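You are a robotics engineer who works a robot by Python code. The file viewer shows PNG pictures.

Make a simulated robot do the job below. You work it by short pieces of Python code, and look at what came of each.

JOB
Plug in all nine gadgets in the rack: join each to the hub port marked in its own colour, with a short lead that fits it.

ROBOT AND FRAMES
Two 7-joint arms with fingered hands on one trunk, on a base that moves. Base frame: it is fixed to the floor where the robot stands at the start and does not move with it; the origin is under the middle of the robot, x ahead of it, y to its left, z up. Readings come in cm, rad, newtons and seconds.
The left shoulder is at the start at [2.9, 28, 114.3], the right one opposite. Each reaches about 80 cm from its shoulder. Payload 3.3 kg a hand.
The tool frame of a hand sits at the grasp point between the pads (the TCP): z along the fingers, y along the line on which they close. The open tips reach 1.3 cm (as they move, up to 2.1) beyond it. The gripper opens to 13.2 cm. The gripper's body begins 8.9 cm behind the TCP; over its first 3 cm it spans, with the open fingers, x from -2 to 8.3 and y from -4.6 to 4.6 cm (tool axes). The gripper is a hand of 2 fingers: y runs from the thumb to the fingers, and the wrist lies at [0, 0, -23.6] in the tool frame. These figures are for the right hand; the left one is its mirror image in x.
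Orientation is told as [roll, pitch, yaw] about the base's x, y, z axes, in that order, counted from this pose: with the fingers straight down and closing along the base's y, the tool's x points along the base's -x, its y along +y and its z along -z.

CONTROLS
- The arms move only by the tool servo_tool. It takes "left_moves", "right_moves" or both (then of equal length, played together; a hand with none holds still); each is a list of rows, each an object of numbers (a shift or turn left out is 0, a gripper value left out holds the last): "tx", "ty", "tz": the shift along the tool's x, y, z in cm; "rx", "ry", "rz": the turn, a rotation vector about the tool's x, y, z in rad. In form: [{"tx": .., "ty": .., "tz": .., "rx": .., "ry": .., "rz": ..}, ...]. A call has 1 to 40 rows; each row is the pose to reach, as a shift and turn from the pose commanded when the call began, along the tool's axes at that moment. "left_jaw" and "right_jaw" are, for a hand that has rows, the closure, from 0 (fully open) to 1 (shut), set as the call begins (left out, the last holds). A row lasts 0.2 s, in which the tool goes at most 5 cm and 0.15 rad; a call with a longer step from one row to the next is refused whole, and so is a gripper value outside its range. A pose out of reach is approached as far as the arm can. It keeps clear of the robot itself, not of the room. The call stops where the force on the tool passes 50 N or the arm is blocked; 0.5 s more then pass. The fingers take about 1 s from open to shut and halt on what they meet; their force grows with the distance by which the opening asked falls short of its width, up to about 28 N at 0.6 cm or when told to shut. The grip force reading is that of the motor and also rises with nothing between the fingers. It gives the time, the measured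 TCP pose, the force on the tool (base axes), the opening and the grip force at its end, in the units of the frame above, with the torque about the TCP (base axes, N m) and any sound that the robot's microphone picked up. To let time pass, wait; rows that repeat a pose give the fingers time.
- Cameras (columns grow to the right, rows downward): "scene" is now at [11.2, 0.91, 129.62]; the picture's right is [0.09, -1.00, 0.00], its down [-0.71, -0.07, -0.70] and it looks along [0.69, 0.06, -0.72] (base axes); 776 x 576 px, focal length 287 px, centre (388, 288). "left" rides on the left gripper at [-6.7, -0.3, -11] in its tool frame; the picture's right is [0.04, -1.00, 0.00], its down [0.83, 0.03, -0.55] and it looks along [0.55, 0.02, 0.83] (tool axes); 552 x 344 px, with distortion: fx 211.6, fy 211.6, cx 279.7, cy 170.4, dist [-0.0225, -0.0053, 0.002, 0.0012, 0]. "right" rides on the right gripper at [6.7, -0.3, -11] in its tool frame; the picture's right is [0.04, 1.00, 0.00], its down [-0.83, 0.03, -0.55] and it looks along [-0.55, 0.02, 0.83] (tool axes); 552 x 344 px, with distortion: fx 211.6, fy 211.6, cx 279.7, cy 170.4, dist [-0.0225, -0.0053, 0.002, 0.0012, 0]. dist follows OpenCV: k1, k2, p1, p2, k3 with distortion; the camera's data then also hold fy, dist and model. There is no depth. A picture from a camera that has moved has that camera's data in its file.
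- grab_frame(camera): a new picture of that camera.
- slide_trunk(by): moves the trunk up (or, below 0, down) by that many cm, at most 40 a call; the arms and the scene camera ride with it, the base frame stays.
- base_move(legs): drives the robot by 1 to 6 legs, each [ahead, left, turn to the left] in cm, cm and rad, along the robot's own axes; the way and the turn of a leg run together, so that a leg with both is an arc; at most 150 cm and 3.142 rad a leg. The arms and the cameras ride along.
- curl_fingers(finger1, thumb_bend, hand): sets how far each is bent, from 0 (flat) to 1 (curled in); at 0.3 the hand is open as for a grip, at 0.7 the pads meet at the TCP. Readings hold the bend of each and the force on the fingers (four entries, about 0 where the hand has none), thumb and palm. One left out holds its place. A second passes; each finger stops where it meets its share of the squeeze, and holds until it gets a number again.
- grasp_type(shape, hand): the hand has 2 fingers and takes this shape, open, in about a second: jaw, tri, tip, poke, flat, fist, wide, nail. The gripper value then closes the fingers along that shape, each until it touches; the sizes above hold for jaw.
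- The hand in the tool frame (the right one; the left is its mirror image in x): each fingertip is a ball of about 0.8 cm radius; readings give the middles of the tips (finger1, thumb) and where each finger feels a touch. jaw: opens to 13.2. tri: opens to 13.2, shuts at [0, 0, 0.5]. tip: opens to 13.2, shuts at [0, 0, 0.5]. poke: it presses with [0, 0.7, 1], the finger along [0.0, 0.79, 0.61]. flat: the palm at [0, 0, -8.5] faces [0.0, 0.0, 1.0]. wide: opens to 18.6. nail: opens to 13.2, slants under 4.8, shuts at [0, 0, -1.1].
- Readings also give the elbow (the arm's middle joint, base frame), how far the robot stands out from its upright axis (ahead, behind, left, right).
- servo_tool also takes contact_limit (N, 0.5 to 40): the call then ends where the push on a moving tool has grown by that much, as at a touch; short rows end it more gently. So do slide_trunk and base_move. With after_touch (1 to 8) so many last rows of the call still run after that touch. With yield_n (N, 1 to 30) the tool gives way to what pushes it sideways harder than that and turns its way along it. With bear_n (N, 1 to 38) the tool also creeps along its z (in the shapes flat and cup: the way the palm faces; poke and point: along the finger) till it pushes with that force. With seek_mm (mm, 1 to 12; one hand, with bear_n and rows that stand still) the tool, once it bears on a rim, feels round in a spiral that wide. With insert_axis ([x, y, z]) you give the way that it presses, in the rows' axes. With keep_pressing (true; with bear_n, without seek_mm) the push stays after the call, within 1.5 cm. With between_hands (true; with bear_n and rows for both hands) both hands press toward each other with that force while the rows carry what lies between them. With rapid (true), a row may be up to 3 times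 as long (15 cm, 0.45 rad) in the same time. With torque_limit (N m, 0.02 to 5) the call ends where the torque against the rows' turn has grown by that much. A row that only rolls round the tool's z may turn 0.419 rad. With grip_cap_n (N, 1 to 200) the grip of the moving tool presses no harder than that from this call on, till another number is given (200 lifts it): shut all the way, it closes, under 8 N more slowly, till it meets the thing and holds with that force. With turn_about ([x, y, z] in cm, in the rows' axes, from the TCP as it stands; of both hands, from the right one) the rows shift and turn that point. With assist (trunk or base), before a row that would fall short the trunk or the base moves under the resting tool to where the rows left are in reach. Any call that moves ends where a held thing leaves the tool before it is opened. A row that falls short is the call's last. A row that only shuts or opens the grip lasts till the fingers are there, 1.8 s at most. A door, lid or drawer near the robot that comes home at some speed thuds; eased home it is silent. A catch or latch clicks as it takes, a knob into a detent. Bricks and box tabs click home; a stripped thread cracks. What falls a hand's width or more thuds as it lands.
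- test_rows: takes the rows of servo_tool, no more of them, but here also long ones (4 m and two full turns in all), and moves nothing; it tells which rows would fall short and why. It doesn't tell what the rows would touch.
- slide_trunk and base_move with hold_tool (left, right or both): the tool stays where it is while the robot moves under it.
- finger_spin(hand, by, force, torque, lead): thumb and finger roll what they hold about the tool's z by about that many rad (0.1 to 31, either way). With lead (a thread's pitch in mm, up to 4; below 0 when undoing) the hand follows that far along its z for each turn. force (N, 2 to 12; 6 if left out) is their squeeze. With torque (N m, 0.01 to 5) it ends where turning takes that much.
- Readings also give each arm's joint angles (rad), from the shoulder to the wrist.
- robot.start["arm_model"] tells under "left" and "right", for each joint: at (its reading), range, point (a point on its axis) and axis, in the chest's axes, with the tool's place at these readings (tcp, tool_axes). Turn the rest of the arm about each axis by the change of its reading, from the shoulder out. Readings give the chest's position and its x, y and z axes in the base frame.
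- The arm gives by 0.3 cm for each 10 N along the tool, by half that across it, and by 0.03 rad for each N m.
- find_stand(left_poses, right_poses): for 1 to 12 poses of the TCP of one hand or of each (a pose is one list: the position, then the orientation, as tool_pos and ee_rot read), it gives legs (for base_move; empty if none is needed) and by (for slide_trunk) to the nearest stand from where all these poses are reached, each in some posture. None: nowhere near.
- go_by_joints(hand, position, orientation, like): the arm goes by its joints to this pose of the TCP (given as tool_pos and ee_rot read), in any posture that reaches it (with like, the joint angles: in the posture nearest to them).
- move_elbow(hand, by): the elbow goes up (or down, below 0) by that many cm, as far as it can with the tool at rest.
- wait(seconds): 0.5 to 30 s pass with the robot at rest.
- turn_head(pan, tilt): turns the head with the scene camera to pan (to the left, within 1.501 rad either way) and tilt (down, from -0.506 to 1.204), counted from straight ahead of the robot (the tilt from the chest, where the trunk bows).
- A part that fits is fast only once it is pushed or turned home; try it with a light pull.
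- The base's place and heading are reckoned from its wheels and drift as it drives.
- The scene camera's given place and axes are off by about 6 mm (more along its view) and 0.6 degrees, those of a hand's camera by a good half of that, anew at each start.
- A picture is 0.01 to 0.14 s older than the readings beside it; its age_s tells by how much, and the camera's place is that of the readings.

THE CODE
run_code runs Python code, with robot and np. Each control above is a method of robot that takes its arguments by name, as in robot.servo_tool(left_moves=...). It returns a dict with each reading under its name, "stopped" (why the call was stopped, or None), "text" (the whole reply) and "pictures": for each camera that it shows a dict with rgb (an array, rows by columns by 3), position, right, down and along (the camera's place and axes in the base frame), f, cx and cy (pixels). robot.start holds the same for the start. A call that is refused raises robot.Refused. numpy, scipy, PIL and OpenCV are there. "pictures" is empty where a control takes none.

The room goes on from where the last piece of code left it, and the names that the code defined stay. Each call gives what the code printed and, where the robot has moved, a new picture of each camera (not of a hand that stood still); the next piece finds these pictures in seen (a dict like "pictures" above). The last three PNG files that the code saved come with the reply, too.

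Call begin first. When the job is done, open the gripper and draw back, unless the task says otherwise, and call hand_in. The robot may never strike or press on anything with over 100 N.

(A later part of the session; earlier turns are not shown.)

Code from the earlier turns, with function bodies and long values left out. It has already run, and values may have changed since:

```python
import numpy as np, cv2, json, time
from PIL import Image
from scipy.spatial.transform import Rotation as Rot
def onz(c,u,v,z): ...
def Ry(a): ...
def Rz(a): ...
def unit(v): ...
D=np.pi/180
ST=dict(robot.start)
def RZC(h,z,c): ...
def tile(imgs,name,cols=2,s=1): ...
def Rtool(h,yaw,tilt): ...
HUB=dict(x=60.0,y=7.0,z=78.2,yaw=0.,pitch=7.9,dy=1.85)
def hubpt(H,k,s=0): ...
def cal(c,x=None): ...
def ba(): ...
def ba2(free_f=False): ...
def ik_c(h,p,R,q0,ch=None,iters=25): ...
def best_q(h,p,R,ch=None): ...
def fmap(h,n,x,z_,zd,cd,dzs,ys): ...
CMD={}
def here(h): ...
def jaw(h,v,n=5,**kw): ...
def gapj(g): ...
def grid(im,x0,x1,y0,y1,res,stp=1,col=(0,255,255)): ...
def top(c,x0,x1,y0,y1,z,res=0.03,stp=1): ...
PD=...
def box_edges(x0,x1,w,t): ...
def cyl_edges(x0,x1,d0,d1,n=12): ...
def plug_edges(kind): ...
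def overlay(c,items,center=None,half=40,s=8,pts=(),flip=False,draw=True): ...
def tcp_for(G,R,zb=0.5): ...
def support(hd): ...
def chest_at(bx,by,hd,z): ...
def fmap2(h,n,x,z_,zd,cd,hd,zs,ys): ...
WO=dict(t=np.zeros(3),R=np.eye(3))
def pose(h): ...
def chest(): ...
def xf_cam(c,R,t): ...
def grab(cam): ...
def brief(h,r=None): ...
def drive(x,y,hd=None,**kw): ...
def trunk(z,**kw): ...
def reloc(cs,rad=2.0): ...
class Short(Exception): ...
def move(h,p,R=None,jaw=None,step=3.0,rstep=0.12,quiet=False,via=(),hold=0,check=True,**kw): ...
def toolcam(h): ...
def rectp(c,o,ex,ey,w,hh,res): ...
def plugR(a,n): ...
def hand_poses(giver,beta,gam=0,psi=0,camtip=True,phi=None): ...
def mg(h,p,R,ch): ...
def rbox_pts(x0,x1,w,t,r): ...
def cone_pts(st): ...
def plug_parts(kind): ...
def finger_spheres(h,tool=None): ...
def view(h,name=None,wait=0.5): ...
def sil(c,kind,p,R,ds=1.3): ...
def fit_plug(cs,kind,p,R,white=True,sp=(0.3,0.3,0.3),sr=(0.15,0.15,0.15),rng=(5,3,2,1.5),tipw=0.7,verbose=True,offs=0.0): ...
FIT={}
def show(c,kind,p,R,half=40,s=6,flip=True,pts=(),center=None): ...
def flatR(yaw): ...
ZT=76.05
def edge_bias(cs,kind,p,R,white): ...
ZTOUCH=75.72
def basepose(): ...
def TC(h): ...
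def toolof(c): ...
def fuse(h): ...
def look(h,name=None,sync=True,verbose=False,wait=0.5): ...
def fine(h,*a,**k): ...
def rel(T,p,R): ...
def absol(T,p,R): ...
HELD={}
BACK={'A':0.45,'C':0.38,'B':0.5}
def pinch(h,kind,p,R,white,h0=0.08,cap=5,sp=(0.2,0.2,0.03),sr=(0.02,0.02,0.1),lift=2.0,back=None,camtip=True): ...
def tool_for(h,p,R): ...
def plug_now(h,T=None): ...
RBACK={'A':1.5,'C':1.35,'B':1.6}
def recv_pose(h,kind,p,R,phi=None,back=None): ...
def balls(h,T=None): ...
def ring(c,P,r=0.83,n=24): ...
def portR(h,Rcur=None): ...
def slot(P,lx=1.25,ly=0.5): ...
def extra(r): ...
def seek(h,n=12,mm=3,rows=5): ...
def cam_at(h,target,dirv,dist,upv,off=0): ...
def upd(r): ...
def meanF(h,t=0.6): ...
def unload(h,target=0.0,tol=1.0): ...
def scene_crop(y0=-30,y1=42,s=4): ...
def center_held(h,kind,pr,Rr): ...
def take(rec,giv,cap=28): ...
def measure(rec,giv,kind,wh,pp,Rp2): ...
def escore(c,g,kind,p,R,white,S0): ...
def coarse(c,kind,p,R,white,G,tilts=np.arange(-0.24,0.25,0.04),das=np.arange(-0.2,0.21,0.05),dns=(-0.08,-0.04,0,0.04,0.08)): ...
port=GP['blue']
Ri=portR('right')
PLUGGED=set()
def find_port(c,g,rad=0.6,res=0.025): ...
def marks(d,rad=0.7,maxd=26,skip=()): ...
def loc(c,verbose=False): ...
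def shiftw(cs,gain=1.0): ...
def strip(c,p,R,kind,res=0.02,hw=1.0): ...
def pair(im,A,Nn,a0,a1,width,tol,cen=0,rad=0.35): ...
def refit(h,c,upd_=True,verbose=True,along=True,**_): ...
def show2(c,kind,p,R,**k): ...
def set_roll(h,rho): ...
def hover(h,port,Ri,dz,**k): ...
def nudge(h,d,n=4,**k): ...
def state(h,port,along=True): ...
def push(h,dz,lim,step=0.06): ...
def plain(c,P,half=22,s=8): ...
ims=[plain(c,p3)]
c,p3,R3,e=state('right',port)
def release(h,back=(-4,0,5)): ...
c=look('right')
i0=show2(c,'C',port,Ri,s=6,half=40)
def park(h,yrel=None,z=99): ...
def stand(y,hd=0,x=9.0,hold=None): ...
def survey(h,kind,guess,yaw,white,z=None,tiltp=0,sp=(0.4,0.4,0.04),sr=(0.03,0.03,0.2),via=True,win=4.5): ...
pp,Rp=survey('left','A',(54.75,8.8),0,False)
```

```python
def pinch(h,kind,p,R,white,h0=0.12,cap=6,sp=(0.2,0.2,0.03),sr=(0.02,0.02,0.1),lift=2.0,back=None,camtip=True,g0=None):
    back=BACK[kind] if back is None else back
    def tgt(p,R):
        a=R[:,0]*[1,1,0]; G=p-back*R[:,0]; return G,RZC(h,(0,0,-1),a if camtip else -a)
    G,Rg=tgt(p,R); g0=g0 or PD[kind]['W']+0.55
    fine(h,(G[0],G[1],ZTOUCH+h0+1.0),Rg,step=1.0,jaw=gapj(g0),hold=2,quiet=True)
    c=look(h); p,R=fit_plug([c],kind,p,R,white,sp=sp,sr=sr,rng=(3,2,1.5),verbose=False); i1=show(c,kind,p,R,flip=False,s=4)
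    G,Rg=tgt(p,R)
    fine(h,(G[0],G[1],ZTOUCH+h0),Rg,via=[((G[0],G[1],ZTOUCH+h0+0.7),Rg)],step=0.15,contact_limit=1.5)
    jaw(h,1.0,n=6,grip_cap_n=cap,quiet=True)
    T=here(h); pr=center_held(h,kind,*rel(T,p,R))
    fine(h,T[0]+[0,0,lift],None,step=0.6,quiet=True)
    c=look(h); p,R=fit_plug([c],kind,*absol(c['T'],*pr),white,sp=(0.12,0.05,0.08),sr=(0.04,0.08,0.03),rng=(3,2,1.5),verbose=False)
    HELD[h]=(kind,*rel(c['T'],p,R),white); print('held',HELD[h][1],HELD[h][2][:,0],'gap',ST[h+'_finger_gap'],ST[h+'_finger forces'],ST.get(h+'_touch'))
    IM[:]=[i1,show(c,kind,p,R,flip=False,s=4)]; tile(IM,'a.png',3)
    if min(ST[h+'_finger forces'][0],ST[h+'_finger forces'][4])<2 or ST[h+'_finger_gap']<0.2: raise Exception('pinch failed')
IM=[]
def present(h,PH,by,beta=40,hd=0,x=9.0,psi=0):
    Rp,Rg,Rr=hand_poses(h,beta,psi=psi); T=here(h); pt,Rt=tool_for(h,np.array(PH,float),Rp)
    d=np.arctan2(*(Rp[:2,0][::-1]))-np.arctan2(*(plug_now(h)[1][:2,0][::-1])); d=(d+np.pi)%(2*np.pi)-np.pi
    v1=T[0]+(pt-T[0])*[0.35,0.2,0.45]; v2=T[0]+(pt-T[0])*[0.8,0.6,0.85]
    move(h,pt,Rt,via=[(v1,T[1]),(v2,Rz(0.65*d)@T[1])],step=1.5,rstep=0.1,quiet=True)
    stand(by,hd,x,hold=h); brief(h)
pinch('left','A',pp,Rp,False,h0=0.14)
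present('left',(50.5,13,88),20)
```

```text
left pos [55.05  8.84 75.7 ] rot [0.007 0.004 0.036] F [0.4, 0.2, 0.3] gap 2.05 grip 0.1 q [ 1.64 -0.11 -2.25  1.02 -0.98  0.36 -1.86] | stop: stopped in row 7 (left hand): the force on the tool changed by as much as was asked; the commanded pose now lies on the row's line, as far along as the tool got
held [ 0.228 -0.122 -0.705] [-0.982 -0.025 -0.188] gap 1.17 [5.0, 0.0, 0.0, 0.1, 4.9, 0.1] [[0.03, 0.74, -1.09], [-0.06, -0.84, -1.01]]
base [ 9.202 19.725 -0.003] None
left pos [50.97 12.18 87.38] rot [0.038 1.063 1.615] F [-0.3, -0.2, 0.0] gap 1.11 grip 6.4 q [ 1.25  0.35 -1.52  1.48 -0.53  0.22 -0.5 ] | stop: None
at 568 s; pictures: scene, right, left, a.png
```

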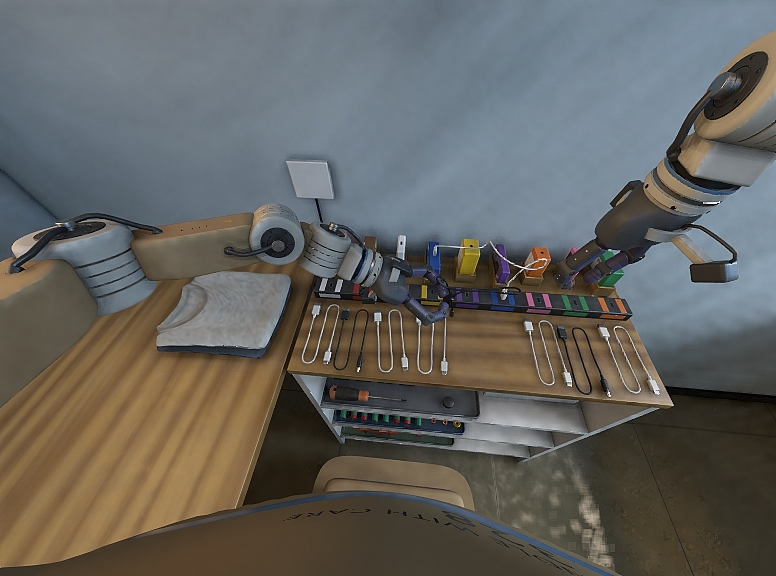

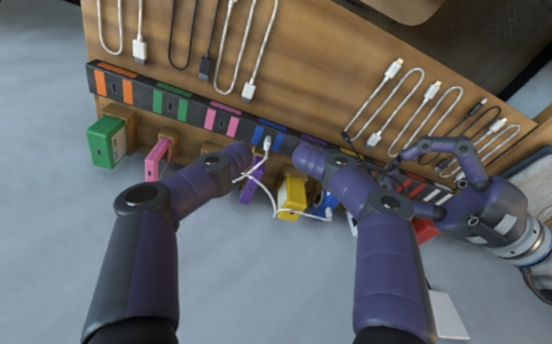

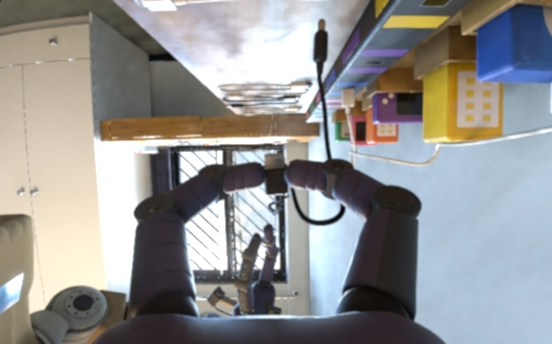

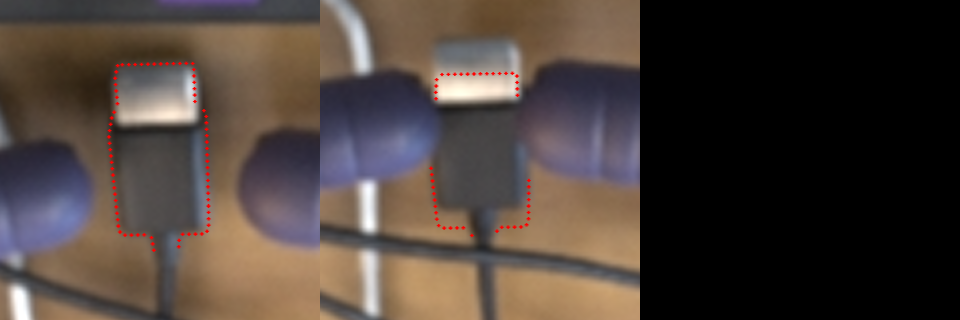

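```python
def look(h,name=None,sync=True,verbose=False,wait=0.5):
    c=loc(view(h,name,wait),verbose); c['T']=toolof(c)
    if c['nm']>=3:
        s_=c['shift']*[1,1,0]; WO['t']=WO['t']+s_*(0.8 if np.linalg.norm(s_)>0.2 else 0.35)
    c['occ']=np.r_[finger_spheres(h,c['T']),finger_spheres('left' if h=='right' else 'right')]
    if sync: CMD[h]=c['T']
    return c
def approach(rec,giv,gap=2.4):
    kind=HELD[giv][0]; pp,Rp2=plug_now(giv); pr,Rr=recv_pose(rec,kind,pp,Rp2)
    if ST[rec+'_shape']!='jaw': upd(robot.grasp_type(shape='jaw',hand=rec))
    jaw(rec,gapj(gap),n=6 if ST[rec+'_finger_gap']>4 else 3,quiet=True)
    sg=1 if rec=='left' else -1
    move(rec,pr-3.0*Rr[:,2],Rr,via=[(pr-6.5*Rr[:,2]+[1,sg,0],Rr)],step=2.5,quiet=True)
def fit_two(rec,giv,sp=(0.12,0.06,0.1),sr=(0.04,0.1,0.03)):
    kind,_,_,wh=HELD[giv]; cr=look(rec); cl=look(giv); pp,Rp2=plug_now(giv)
    p3,R3=fit_plug([cl,cr],kind,pp,Rp2,wh,sp=sp,sr=sr,offs=0.12,rng=(4,3,2,1.5))
    HELD[giv]=(kind,*rel(cl['T'],p3,R3),wh); pq=p3+FIT['offs'][1]
    IM[:]=[show(cl,kind,p3,R3,s=6,half=32),show(cr,kind,pq,R3,s=6,half=32)]; tile(IM,'a.png',4)
    return pq,R3
look('right',verbose=True)
c=look('left'); HELD['left']=('A',np.array([-0.3,-0.08,-0.7]),plugR((-1,0,-0.05),(0,0,-1)),False)
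p3,R3=fit_plug([c],'A',*plug_now('left'),False,sp=(0.25,0.06,0.08),sr=(0.04,0.1,0.04),rng=(5,3,2,1.5))
HELD['left']=('A',*rel(c['T'],p3,R3),False); print(HELD['left'][1],HELD['left'][2][:,0])
approach('right','left'); pp,Rp2=fit_two('right','left')
```

```text
fit A p [50.834 12.749 87.315] a [-0.034  0.643 -0.765] n [0.027 0.766 0.643] d [ 0.073 -0.055 -0.088  0.023 -0.14   0.013] pts [55] rms 0.44 offs 
[-0.377 -0.135 -0.615] [-0.982  0.011 -0.189]
fit A p [50.881 12.603 87.294] a [-0.052  0.634 -0.772] n [0.052 0.773 0.632] d [-0.069 -0.031 -0.091  0.025  0.012  0.017] pts [49, 5] rms 0.24 offs [ 0.03  -0.054  0.018]
at 574 s; pictures: scene, right, a.png
```

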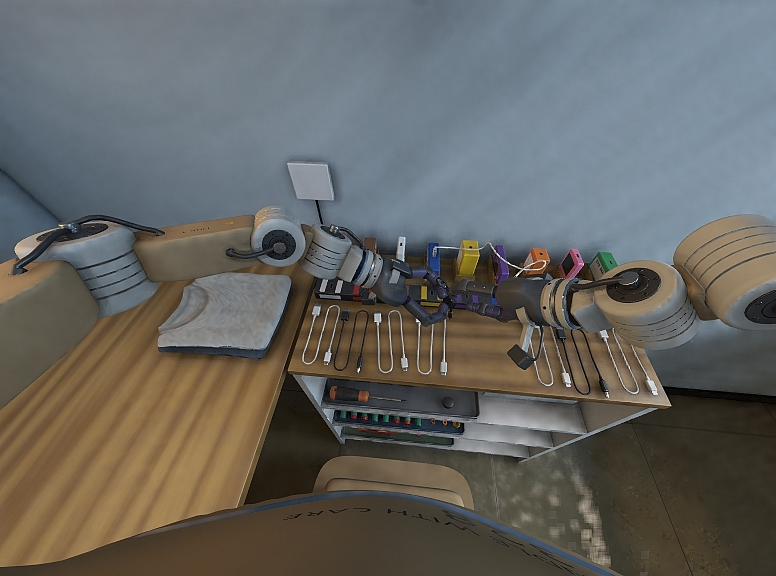

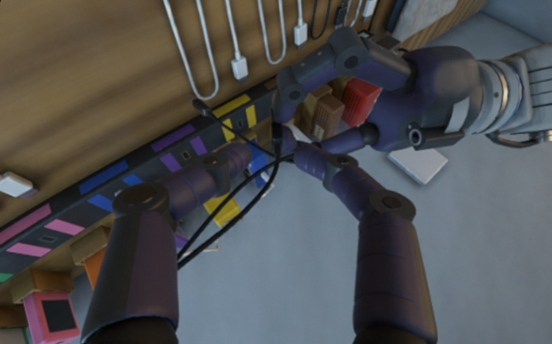

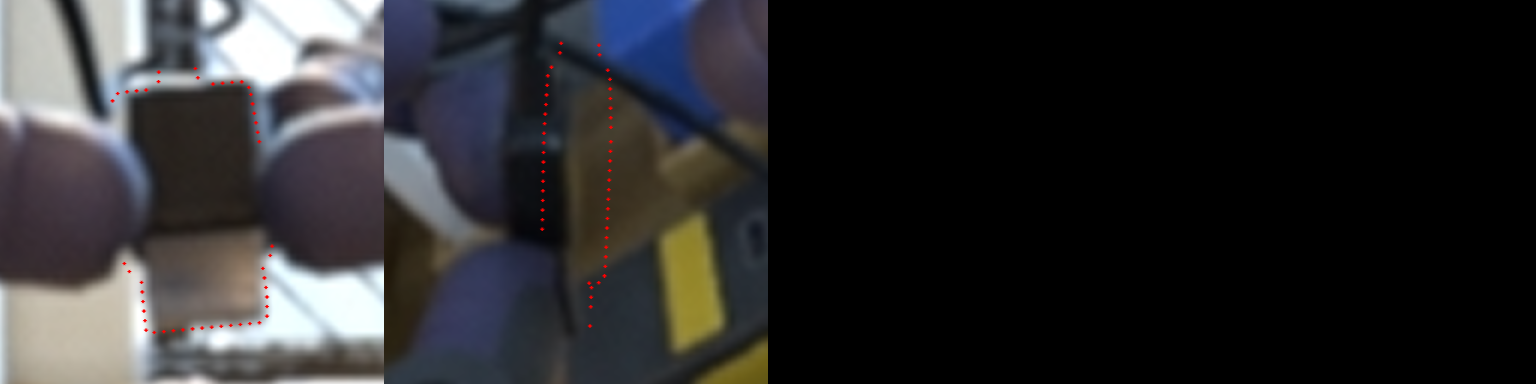

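```python
def bright(im,g=0.6): return (255*(im/255.)**g).astype(np.uint8)
def ruler(c,P,d,n=4,st=0.25): return [P+d*st*i for i in range(-n,n+1)]
def check_pass(rec,giv):
    kind=HELD[giv][0]; cr=look(rec); cl=look(giv); pp,Rp2=plug_now(giv); T=cr['T']; G=T[0]+0.5*T[1][:,2]; Gm=pp-RBACK[kind]*Rp2[:,0]
    print('ball mid in plug frame',Rp2.T@(G-pp))
    IM[:]=[bright(overlay(cr,[(kind,pp,Rp2)],center=G,half=30,s=7,flip=True,draw=False,pts=ruler(cr,G,T[1][:,1]))),
           show(cl,kind,pp,Rp2,s=7,half=30,pts=[Gm]+sum([ring(cl,b,0.77,16) for b in balls(rec)],[]))]
    tile(IM,'a.png',2)
def advance(rec,giv,pp,Rp2):
    pr,Rr=recv_pose(rec,HELD[giv][0],pp,Rp2); fine(rec,pr,Rr,step=0.5,rstep=0.05,contact_limit=2,quiet=True); check_pass(rec,giv)
HELD['left']=('A',np.array([-0.33,-0.1,-0.72]),plugR((-1,0.01,-0.11),(0,0,-1)),False)
Rq=plug_now('left')[1]
advance('right','left',pp+0.4*Rp2[:,2],Rq)
```

```text
ball mid in plug frame [-1.526  0.019  0.133]
at 577 s; pictures: scene, right, a.png
```

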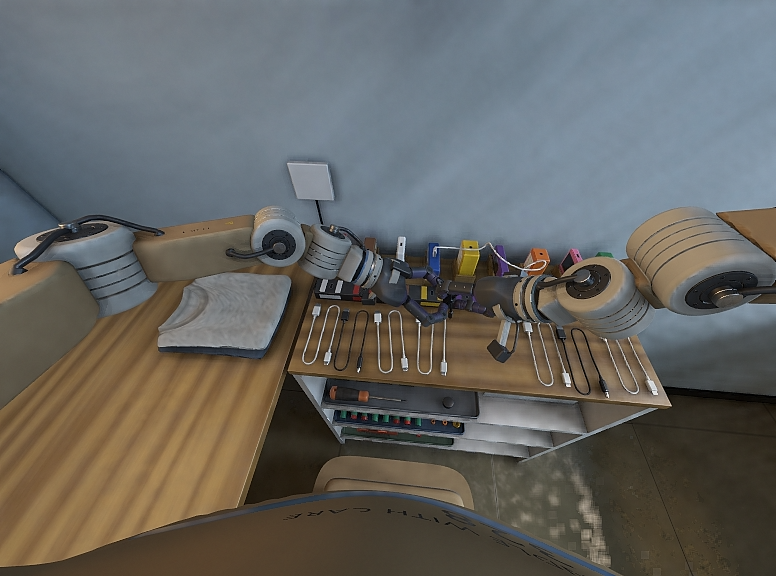

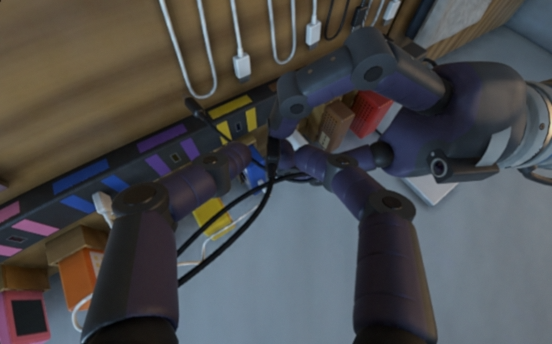

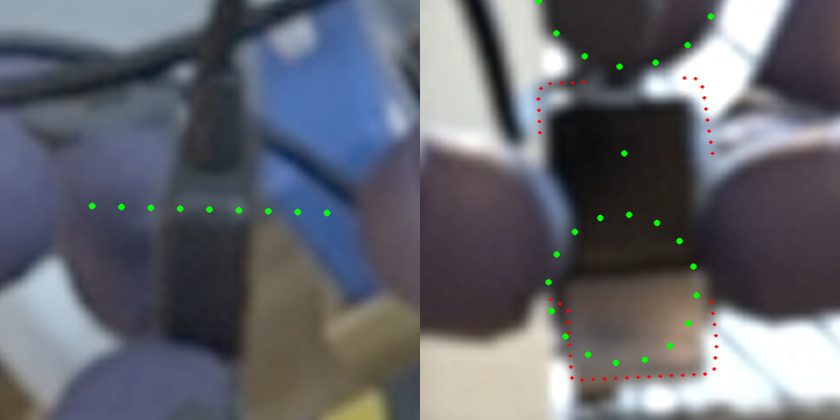

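```python
def take(rec,giv,dn=0,da=0,dw=0,cap=28):
    kind,_,_,wh=HELD[giv]; pp,Rp2=plug_now(giv); T=here(rec)
    if dn or da or dw: nudge(rec,dn*T[1][:,1]+da*Rp2[:,0]+dw*Rp2[:,1]*np.sign(Rp2[0,1]))
    jaw(rec,1.0,n=6,grip_cap_n=8,quiet=True); print('closed',ST[rec+'_finger forces'],ST.get(rec+'_touch'))
    if min(ST[rec+'_finger forces'][0],ST[rec+'_finger forces'][4])<3: raise Exception('no grip')
    jaw(giv,gapj(3.2),n=5,quiet=True)
    jaw(rec,1.0,n=4,grip_cap_n=cap,quiet=True); print('firm',ST[rec+'_finger_gap'],ST[rec+'_finger forces'],ST.get(rec+'_touch'))
    TL=here(giv); move(giv,TL[0]-1.2*TL[1][:,2]+3.0*Rp2[:,0],None,step=1,contact_limit=3,quiet=True)
    HELD.pop(giv)
    c=look(rec); cl=look(giv); T=c['T']
    Rr_=T[1].T@Rp2; a=unit(Rr_[:,0]*[1,0,1]); Rn=plugR(a,(0,np.sign(Rr_[1,2]),0))
    HELD[rec]=(kind,np.array([0,0,0.5])+RBACK[kind]*a,Rn,wh)
    p3,R3=refit(rec,c,verbose=False)
    # the other camera gives the lean and place across the width
    p4,R4=fit_plug([cl],kind,p3,R3,wh,sp=(0.12,0.15,0.05),sr=(0.01,0.01,0.08),rng=(4,3,2,1.5),verbose=False)
    yaw=Rot.from_matrix(R3.T@R4).as_rotvec()[2]; G=T[0]+0.5*T[1][:,2]
    R5=R3@Rz(yaw); p5=G+R5@R3.T@(p3-G); HELD[rec]=(kind,*rel(T,p5,R5),wh); print('lean change %.3f'%yaw,'shift seen',R3.T@(p4-p5))
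    p3,R3=refit(rec,c)
    IM[:]=[bright(show2(c,kind,p3,R3,s=6,half=32),0.75),show(cl,kind,p4,R4,s=6,half=32)]; tile(IM,'a.png',4)
def to_port(h,port,by=None,hd=0,x=9.0,giv='left',high=7,park_giv=True):
    if park_giv:
        T=here(giv); sg=1 if giv=='left' else -1; move(giv,T[0]+[-3,7*sg,5],None,step=2.5,quiet=True,contact_limit=3); park(giv)
    if by is not None: stand(by,hd,x,hold=h)
    Ri=portR(h); L=PD[HELD[h][0]]['l']
    move(h,*tool_for(h,port+[-3.5,0,high],Ri),step=1.5,rstep=0.1,quiet=True); look(h)
    move(h,*tool_for(h,port+[0,0,L+1.2],Ri),step=1.0,contact_limit=3,quiet=True)
    c=look(h); p3,R3=refit(h,c); print('tip-port',p3+L*R3[:,0]-port,'nm',c['nm'])
    IM.append(bright(show2(c,HELD[h][0],p3,R3,s=6,half=32,pts=slots(port,HELD[h][0]),center=port+[0,0,2.0]),0.75)); tile(IM,'a.png',4)
    return Ri
def slots(P,kind): return slot(P,*{'A':(1.25,0.5),'C':(0.9,0.33),'B':(0.6,0.6)}[kind])
take('right','left',da=0.1)
port=hubpt(HUB,3); Ri=to_port('right',port)
```

```text
closed [6.5, 0.0, 0.0, 0.0, 7.6, 0.1] [[0.06, 0.46, 0.4], [0.01, -0.32, 0.44]]
firm 0.51 [25.6, 0.0, 0.1, 0.0, 25.4, 0.0] [[0.02, 0.59, 0.36], [0.01, -0.21, 0.45]]
lean change 0.007 shift seen [-0.069  0.124 -0.02 ]
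refit front 37 w0.93 relief 70 w0.46 a [-0.04   0.592 -0.805] ball [-1.527  0.    -0.227]
refit front 26 w0.81 relief 36 w0.46 a [ 0.002 -0.033 -0.999] ball [-1.558 -0.    -0.154]
tip-port [ 0.075 -0.125  1.006] nm 4
at 608 s; pictures: scene, right, left, a.png
```

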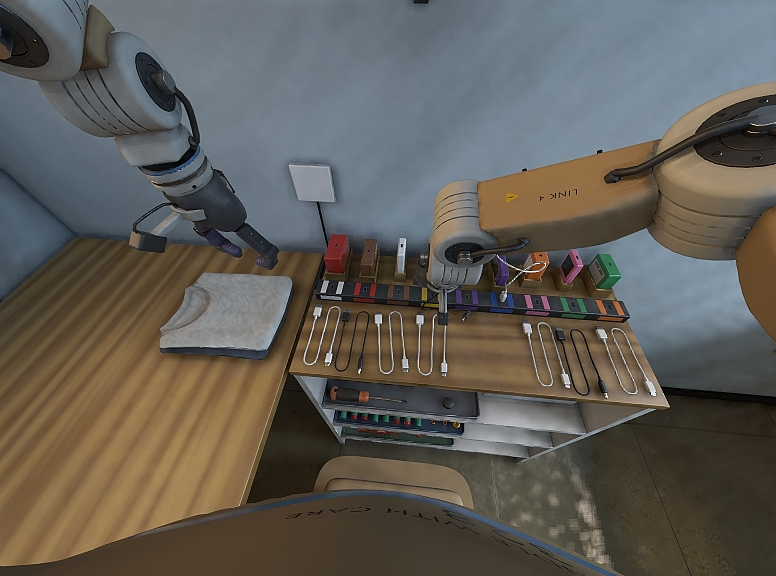

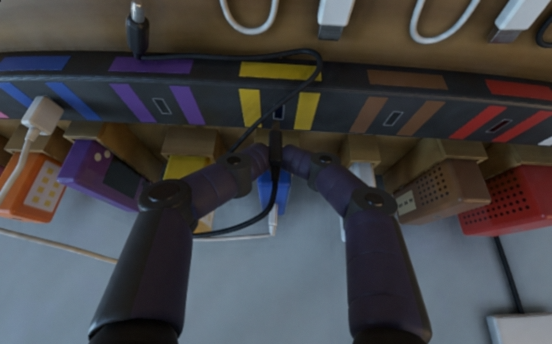

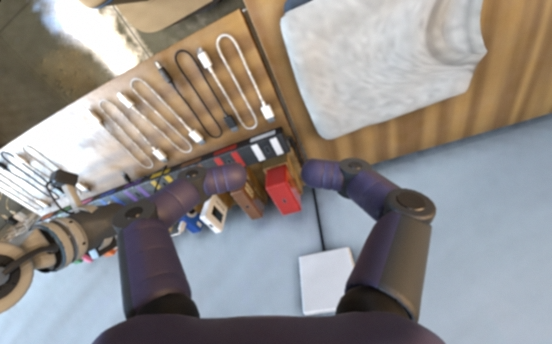

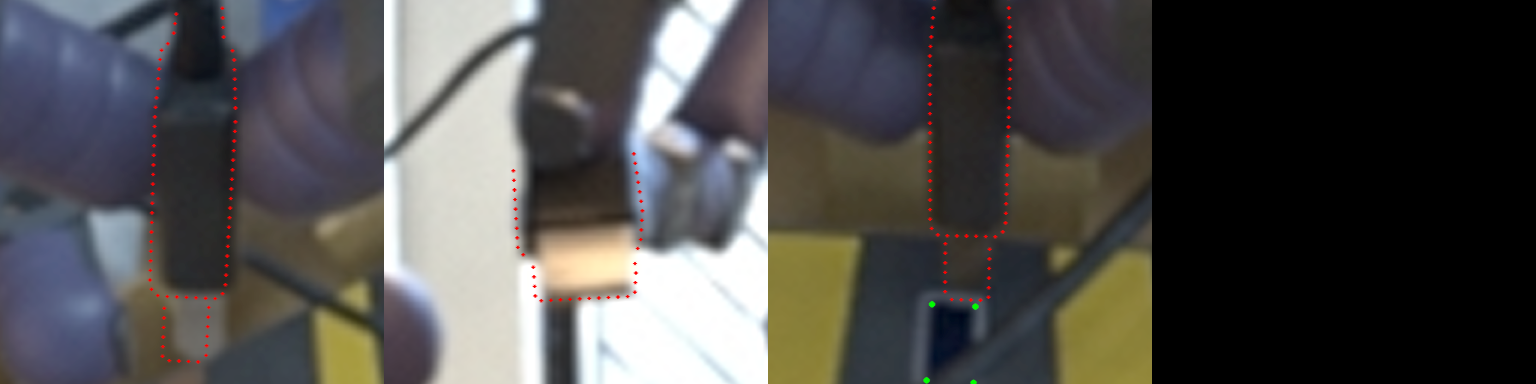

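```python
def creep(h,port,Ri,maxit=9):
    kind=HELD[h][0]; ims=[]
    hover(h,port,Ri,0.6,contact_limit=3,quiet=True)
    for it in range(maxit):
        c,p3,R3,e=state(h,port,along=it<2)
        ims.append(bright(show2(c,kind,p3,R3,s=6,half=22,pts=slots(port,kind),center=port+[0,0,0.8]),0.7))
        if ST[h+'_mean force'][2]>1.2 or e[2]<-0.3: break
        big=max(abs(e[0]),abs(e[1]))
        dz=-0.2 if e[2]>0.45 else (-0.03 if (big>0.12 and e[2]>0.15 and it<5) else -0.13)
        r_=nudge(h,np.array([-0.45*e[0],-0.45*e[1],dz])*([1,1,1] if e[2]>0.05 else [0,0,1]),contact_limit=3)
    IM[:]=ims[-2:]+[bright(plain(c,port+[0,0,0.8],22,6),0.7)]; tile(IM,'a.png',5)
creep('right',port,Ri)
```

```text
tip-port [-0.056 -0.068  0.514] tilt 0.002 F [-0.38, 0.48, 0.0] nm 4
tip-port [-0.017  0.014  0.358] tilt -0.001 F [-0.4, 0.39, -0.31] nm 4
tip-port [ 0.071 -0.015  0.218] tilt 0.002 F [0.17, 0.11, 0.54] nm 3
tip-port [-0.041 -0.079  0.171] tilt 0.007 F [-0.12, -0.06, -0.22] nm 3
tip-port [ 0.018  0.112 -0.013] tilt -0.000 F [0.38, -0.07, 0.13] nm 2
tip-port [ 0.008 -0.037 -0.128] tilt -0.021 F [-0.04, 0.07, 0.72] nm 3
tip-port [ 0.041 -0.009 -0.16 ] tilt -0.005 F [-0.46, 1.43, 1.28] nm 2
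at 625 s; pictures: scene, right, a.png
```

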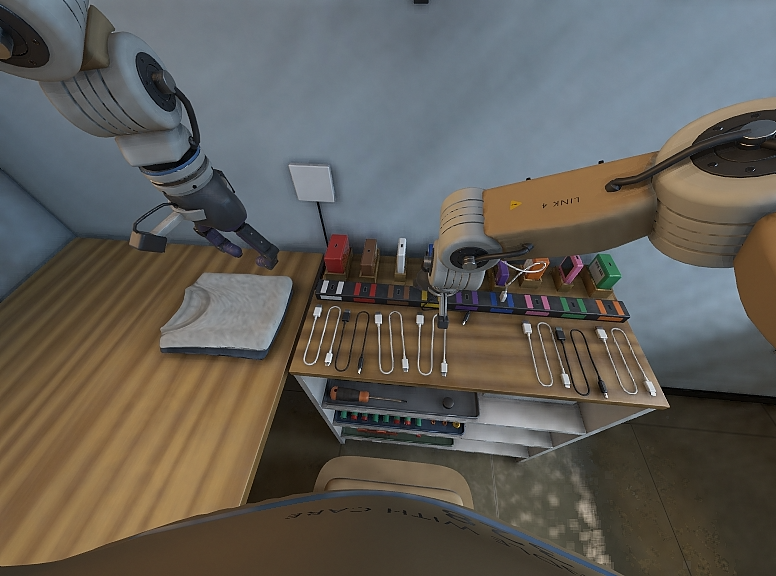

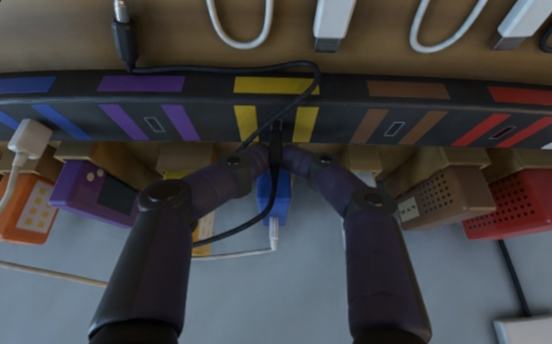

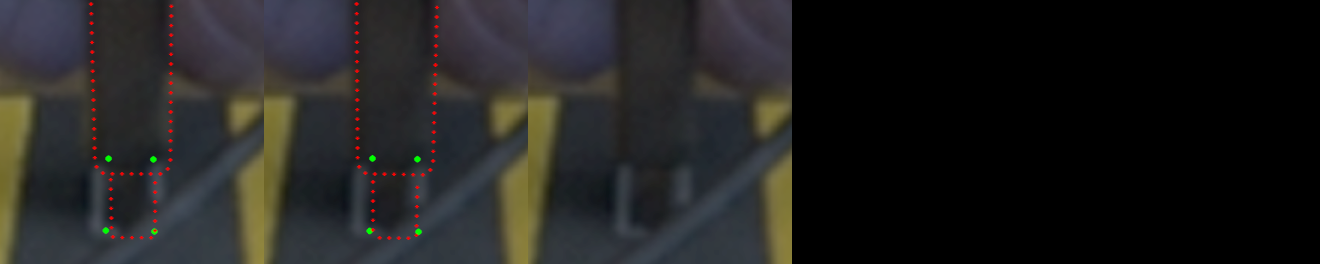

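```python
def seat(h,port,lim=17):
    kind=HELD[h][0]; L=PD[kind]['l']; ims=[]; snap=False
    r=push(h,0.7,6); snap|='snap' in r['text']
    c,p3,R3,e=state(h,port,along=False); ims.append(bright(plain(c,port+[0,0,0.8],22,6),0.7))
    if e[2]>-0.1 and c['nm']>=1: 
        IM[:]=ims; tile(IM,'a.png',4); raise Exception('has not entered')
    r=push(h,L+e[2]+0.9,lim,0.08); snap|='snap' in r['text']
    F=meanF(h)
    if F[2]<13 or not snap:
        r=push(h,(lim+1-F[2])/21+(0 if snap else 0.2),lim+3,0.08); snap|='snap' in r['text']
    c,p3,R3,e=state(h,port,along=False); ims.append(bright(plain(c,port+[0,0,0.8],22,6),0.7))
    IM[:]=ims; tile(IM,'a.png',4); print('SNAP' if snap else 'NO SNAP')
    return snap
if seat('right',port):
    release('right'); c=look('right'); IM.append(bright(show2(c,'A',port,Ri,s=4,half=33),0.7)); tile(IM,'a.png',4)
```

```text
right pos [59.49 13.99 81.11] rot [ 0.018 -0.537 -0.016] F [-0.1, 1.5, 1.2] gap 0.51 grip 27.8 q [ 1.7  -0.08 -2.12  1.43 -0.99 -0.36  1.53] | stop: stopped in row 9 (right hand): the force on the tool changed by as much as was asked; the commanded pose now lies on the row's line, as far along as the tool got
[] stop [-0.1, 1.5, 1.2]
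tip-port [ 0.072  0.029 -0.443] tilt 0.006 F [-0.09, 0.01, 0.0] nm 3
['heard: snap'] end [-0.2, -1.5, 13.3]
tip-port [ 0.15   0.033 -1.15 ] tilt -0.021 F [1.02, -0.87, 14.5] nm 2
SNAP
right pos [53.31 13.87 87.19] rot [ 0.017 -0.539 -0.017] F [-0.2, -0.5, 0.0] gap 2.29 grip 0.1 q [ 1.84 -0.04 -1.96  1.79 -1.25 -0.38  1.84] | stop: None
at 645 s; pictures: scene, right, a.png
```

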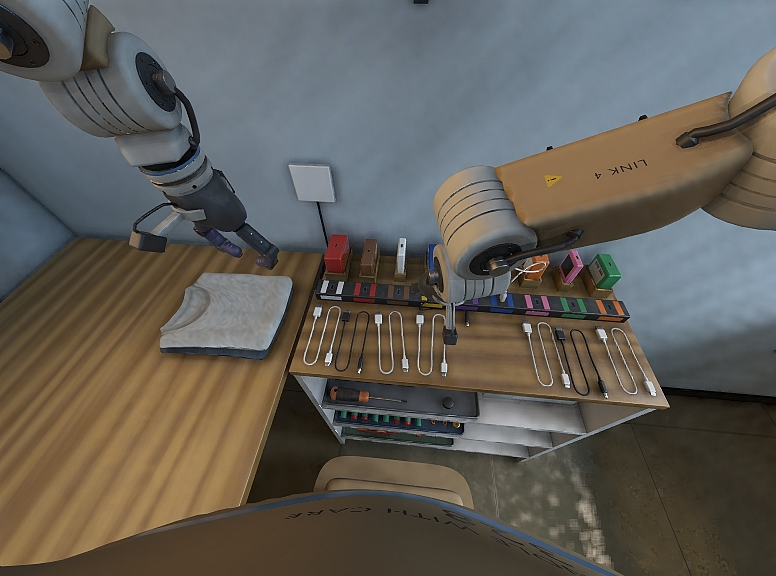

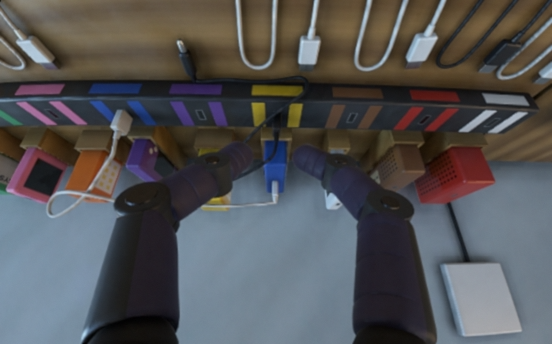

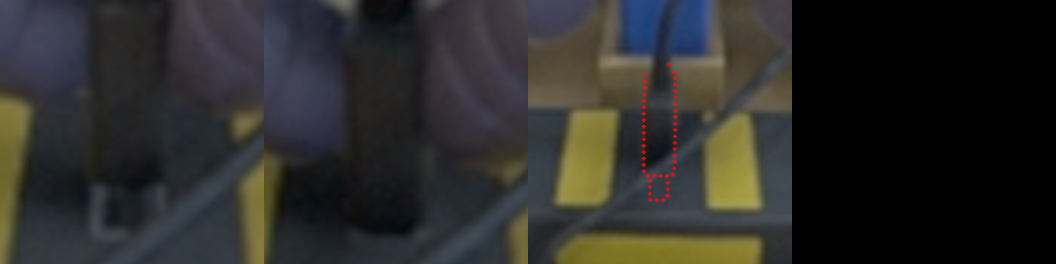

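```python
q=onz(c,187,63,76.5); t_=onz(c,181,45,76.5); print(q,t_)
f=t_+(q-t_)*0.5; yaw=np.degrees(np.arctan2(*(t_-q)[1::-1])); print(f,yaw)
i0=top(c,49,60,0,18,76.5,0.03)
park('right'); stand(f[1]-10)
pp,Rp=survey('left','B',f,yaw,False)
Image.fromarray(i0).save('b.png')
```

```text
[55.265  6.24  76.5  ] [53.588  6.355 76.5  ]
[54.427  6.298 76.5  ] 176.0606072644099
base [ 9.089 -3.902 -0.004] None
drift [0. 0. 0.] 0
left pos [54.95  6.3  79.54] rot [-0.005  0.001  3.07 ] F [0.2, 0.7, -0.2] gap 1.38 grip 0.1 q [ 1.72 -0.08 -2.21  1.12 -1.02  0.37  1.2 ] | stop: None
fit B p [54.17   6.315 76.479] a [-1.     0.017  0.002] n [0.002 0.    1.   ] d [ 0.257 -0.    -0.001  0.    -0.002  0.052] pts [68] rms 0.23 offs
at 661 s; pictures: scene, right, left, a.png, b.png
```

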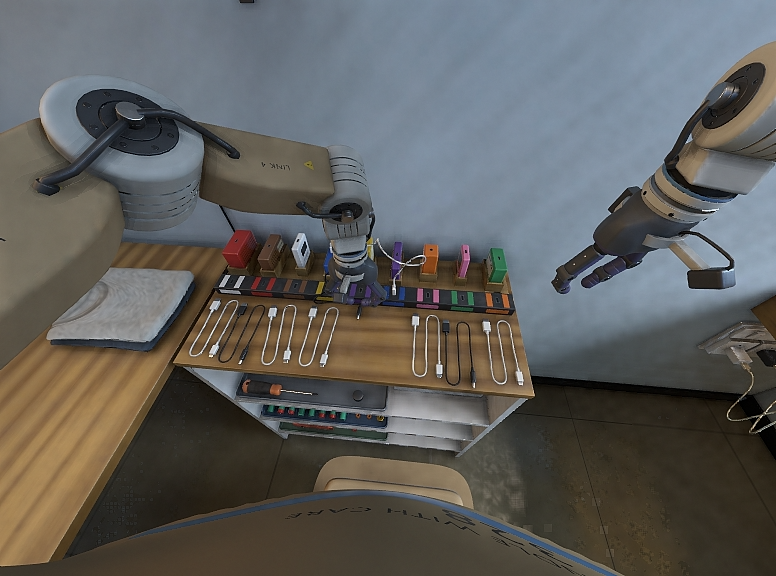

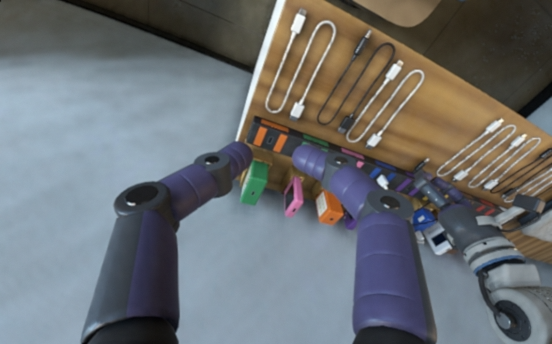

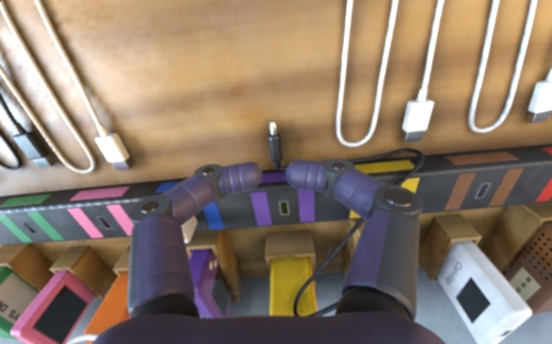

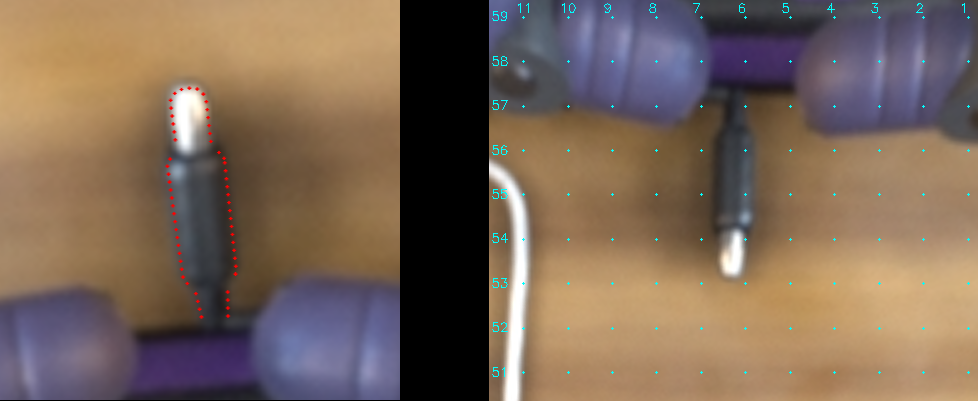

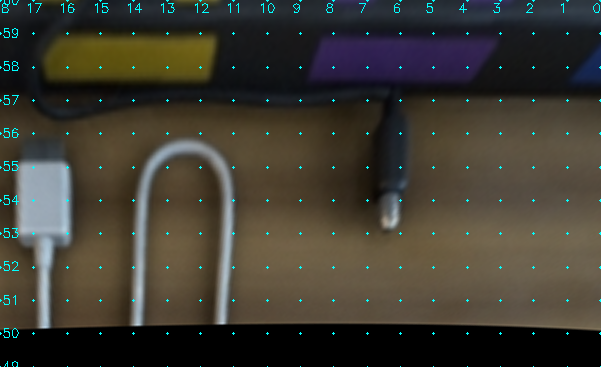

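```python
pinch('left','B',pp,Rp,False,h0=0.1)
keep=list(IM)
present('left',(50.5,6,89.5),13)
approach('right','left')
look('right'); look('left')
advance('right','left',*plug_now('left')); tile(keep+IM,'a.png',4)
```

```text
left pos [54.59  6.48 75.63] rot [-0.005 -0.003  3.125] F [-0.2, 0.4, -0.4] gap 1.38 grip 0.1 q [ 1.63 -0.09 -2.23  1.04 -0.99  0.33  1.22] | stop: None
held [-0.416 -0.    -0.666] [-0.998  0.022 -0.064] gap 0.5 [4.6, 0.1, 0.0, 0.1, 4.6, 0.1] [[0.01, 0.46, -1.05], [-0.04, -0.49, -1.23]]
base [ 8.862 12.142 -0.005] None
left pos [50.44  4.43 89.33] rot [-0.025  0.938  1.539] F [0.3, 0.2, 0.3] gap 0.49 grip 6.4 q [ 1.62  0.27 -2.01  1.56 -0.22  0.24 -0.18] | stop: None
ball mid in plug frame [-1.596  0.048 -0.152]
at 686 s; pictures: scene, right, left, a.png
```

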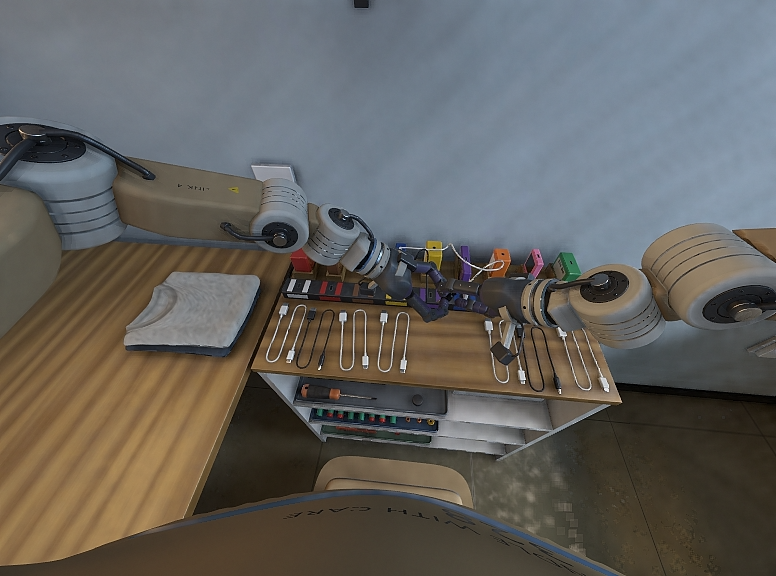

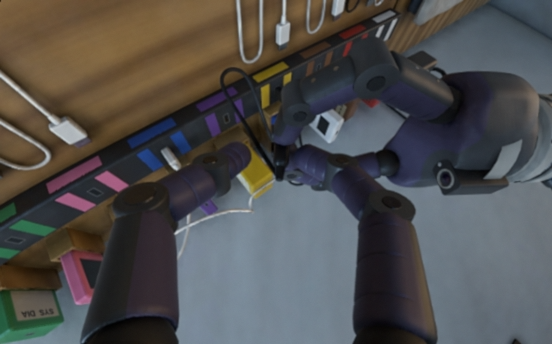

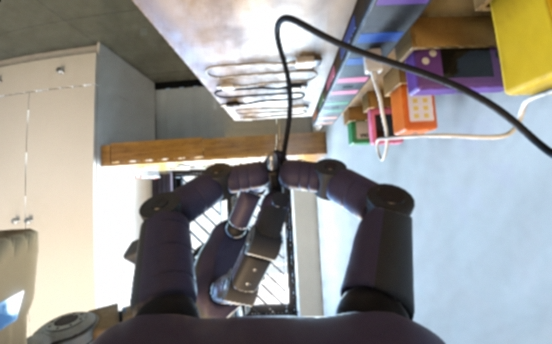

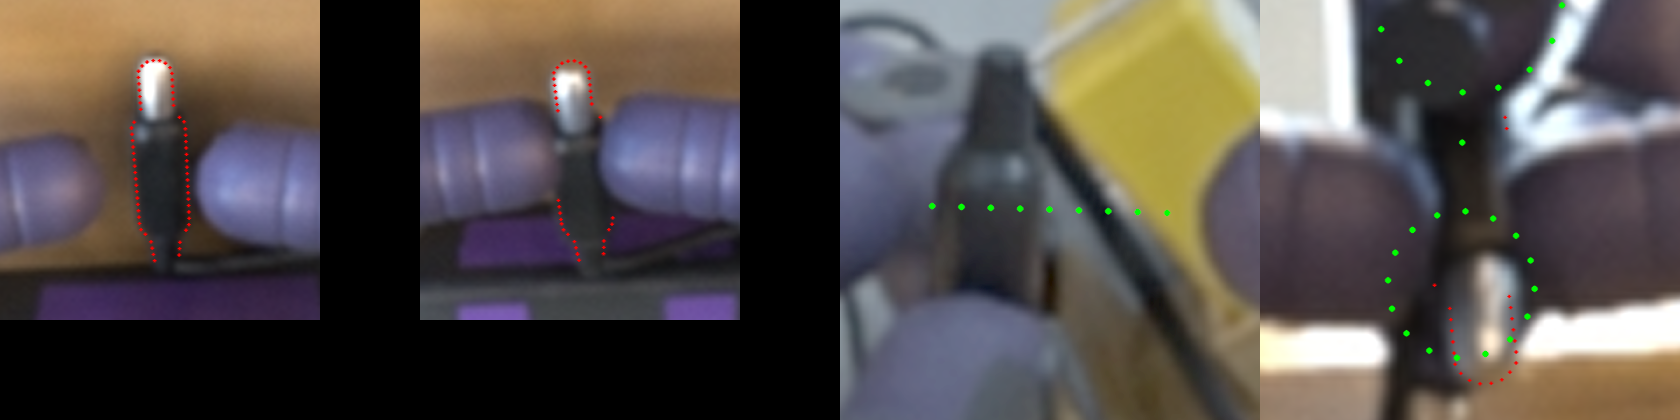

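```python
T=here('right'); move('right',T[0]-5*T[1][:,2]+[0,0,1],None,step=1.2,quiet=True,contact_limit=3)
Rp,Rg,Rr=hand_poses('left',18,gam=-35)
PH=np.array([49.5,4.5,90.5])
print(best_q('left',*tool_for('left',PH,Rp)),best_q('right',PH,Rr))
move('right',PH-8*Rr[:,2]+[0,-3,0],Rr,step=2,quiet=True)
move('left',*tool_for('left',PH,Rp),step=1.5,rstep=0.08,quiet=True)
def approach(rec,giv,gap=2.4,via=True):
    kind=HELD[giv][0]; pp,Rp2=plug_now(giv); pr,Rr=recv_pose(rec,kind,pp,Rp2)
    if ST[rec+'_shape']!='jaw': upd(robot.grasp_type(shape='jaw',hand=rec))
    if abs(ST[rec+'_finger_gap']-gap)>0.3: jaw(rec,gapj(gap),n=6 if ST[rec+'_finger_gap']>4 else 3,quiet=True)
    sg=1 if rec=='left' else -1
    move(rec,pr-3.0*Rr[:,2],Rr,via=[(pr-6.5*Rr[:,2]+[0.5,1.5*sg,0],Rr)] if via else [],step=2.5,quiet=True)
    look(rec); look(giv)
approach('right','left',via=False)
advance('right','left',*plug_now('left'))
```

```text
[ 1.067  0.406 -1.448  1.497 -0.337  0.303 -0.042] [ 1.901  0.252 -1.991  1.55  -0.929  0.456  1.381]
ball mid in plug frame [-1.442 -0.002 -0.193]
at 698 s; pictures: scene, right, left, a.png
```

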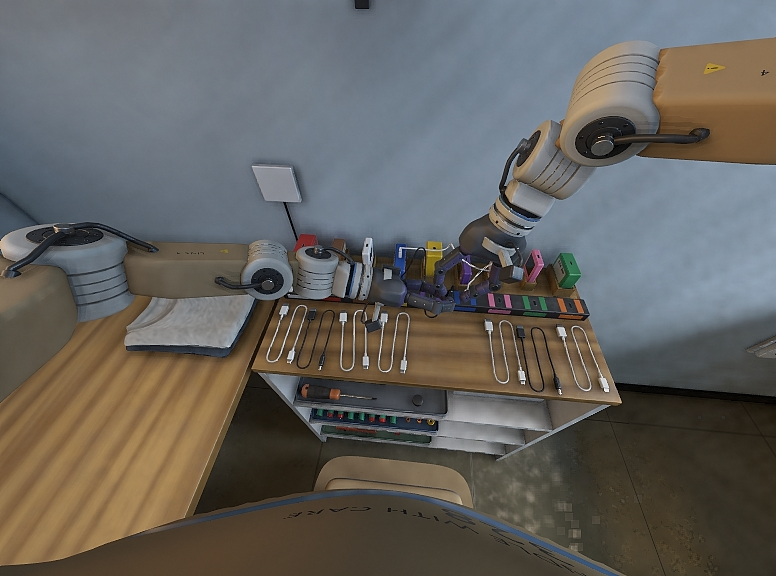

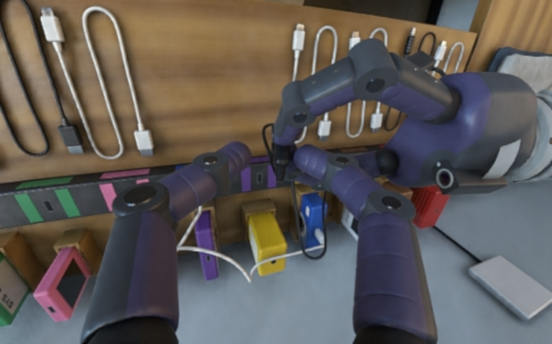

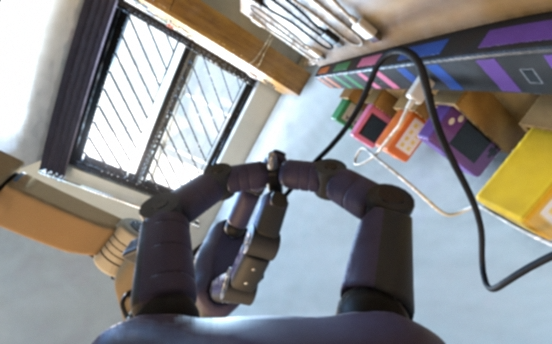

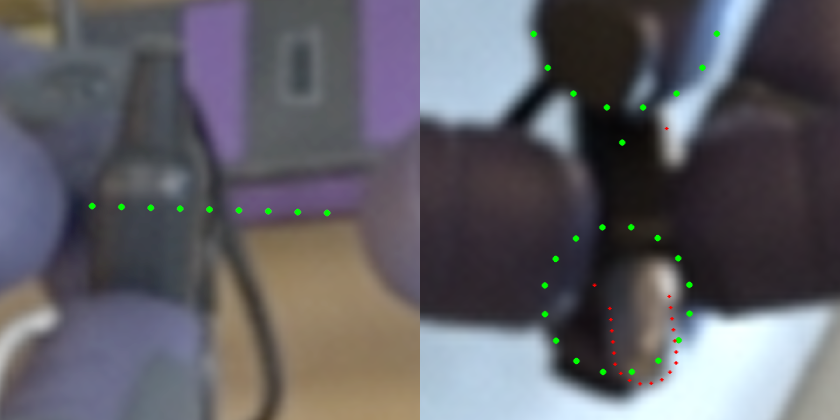

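```python
take('right','left',dn=0.52)
```

```text
closed [7.0, 0.1, 0.1, 0.1, 7.0, 0.0] [[-0.02, 0.48, 0.5], [0.02, -0.42, 0.53]]
firm 0.58 [25.2, 0.0, 0.1, 0.1, 25.1, 0.0] [[-0.06, 0.44, 0.36], [-0.05, -0.42, 0.34]]
lean change -0.022 shift seen [ 0.056 -0.152 -0.009]
refit front 31 w0.88 relief 48 w0.38 a [-0.551  0.395 -0.735] ball [-1.721 -0.     0.162]
at 707 s; pictures: scene, right, left, a.png
```

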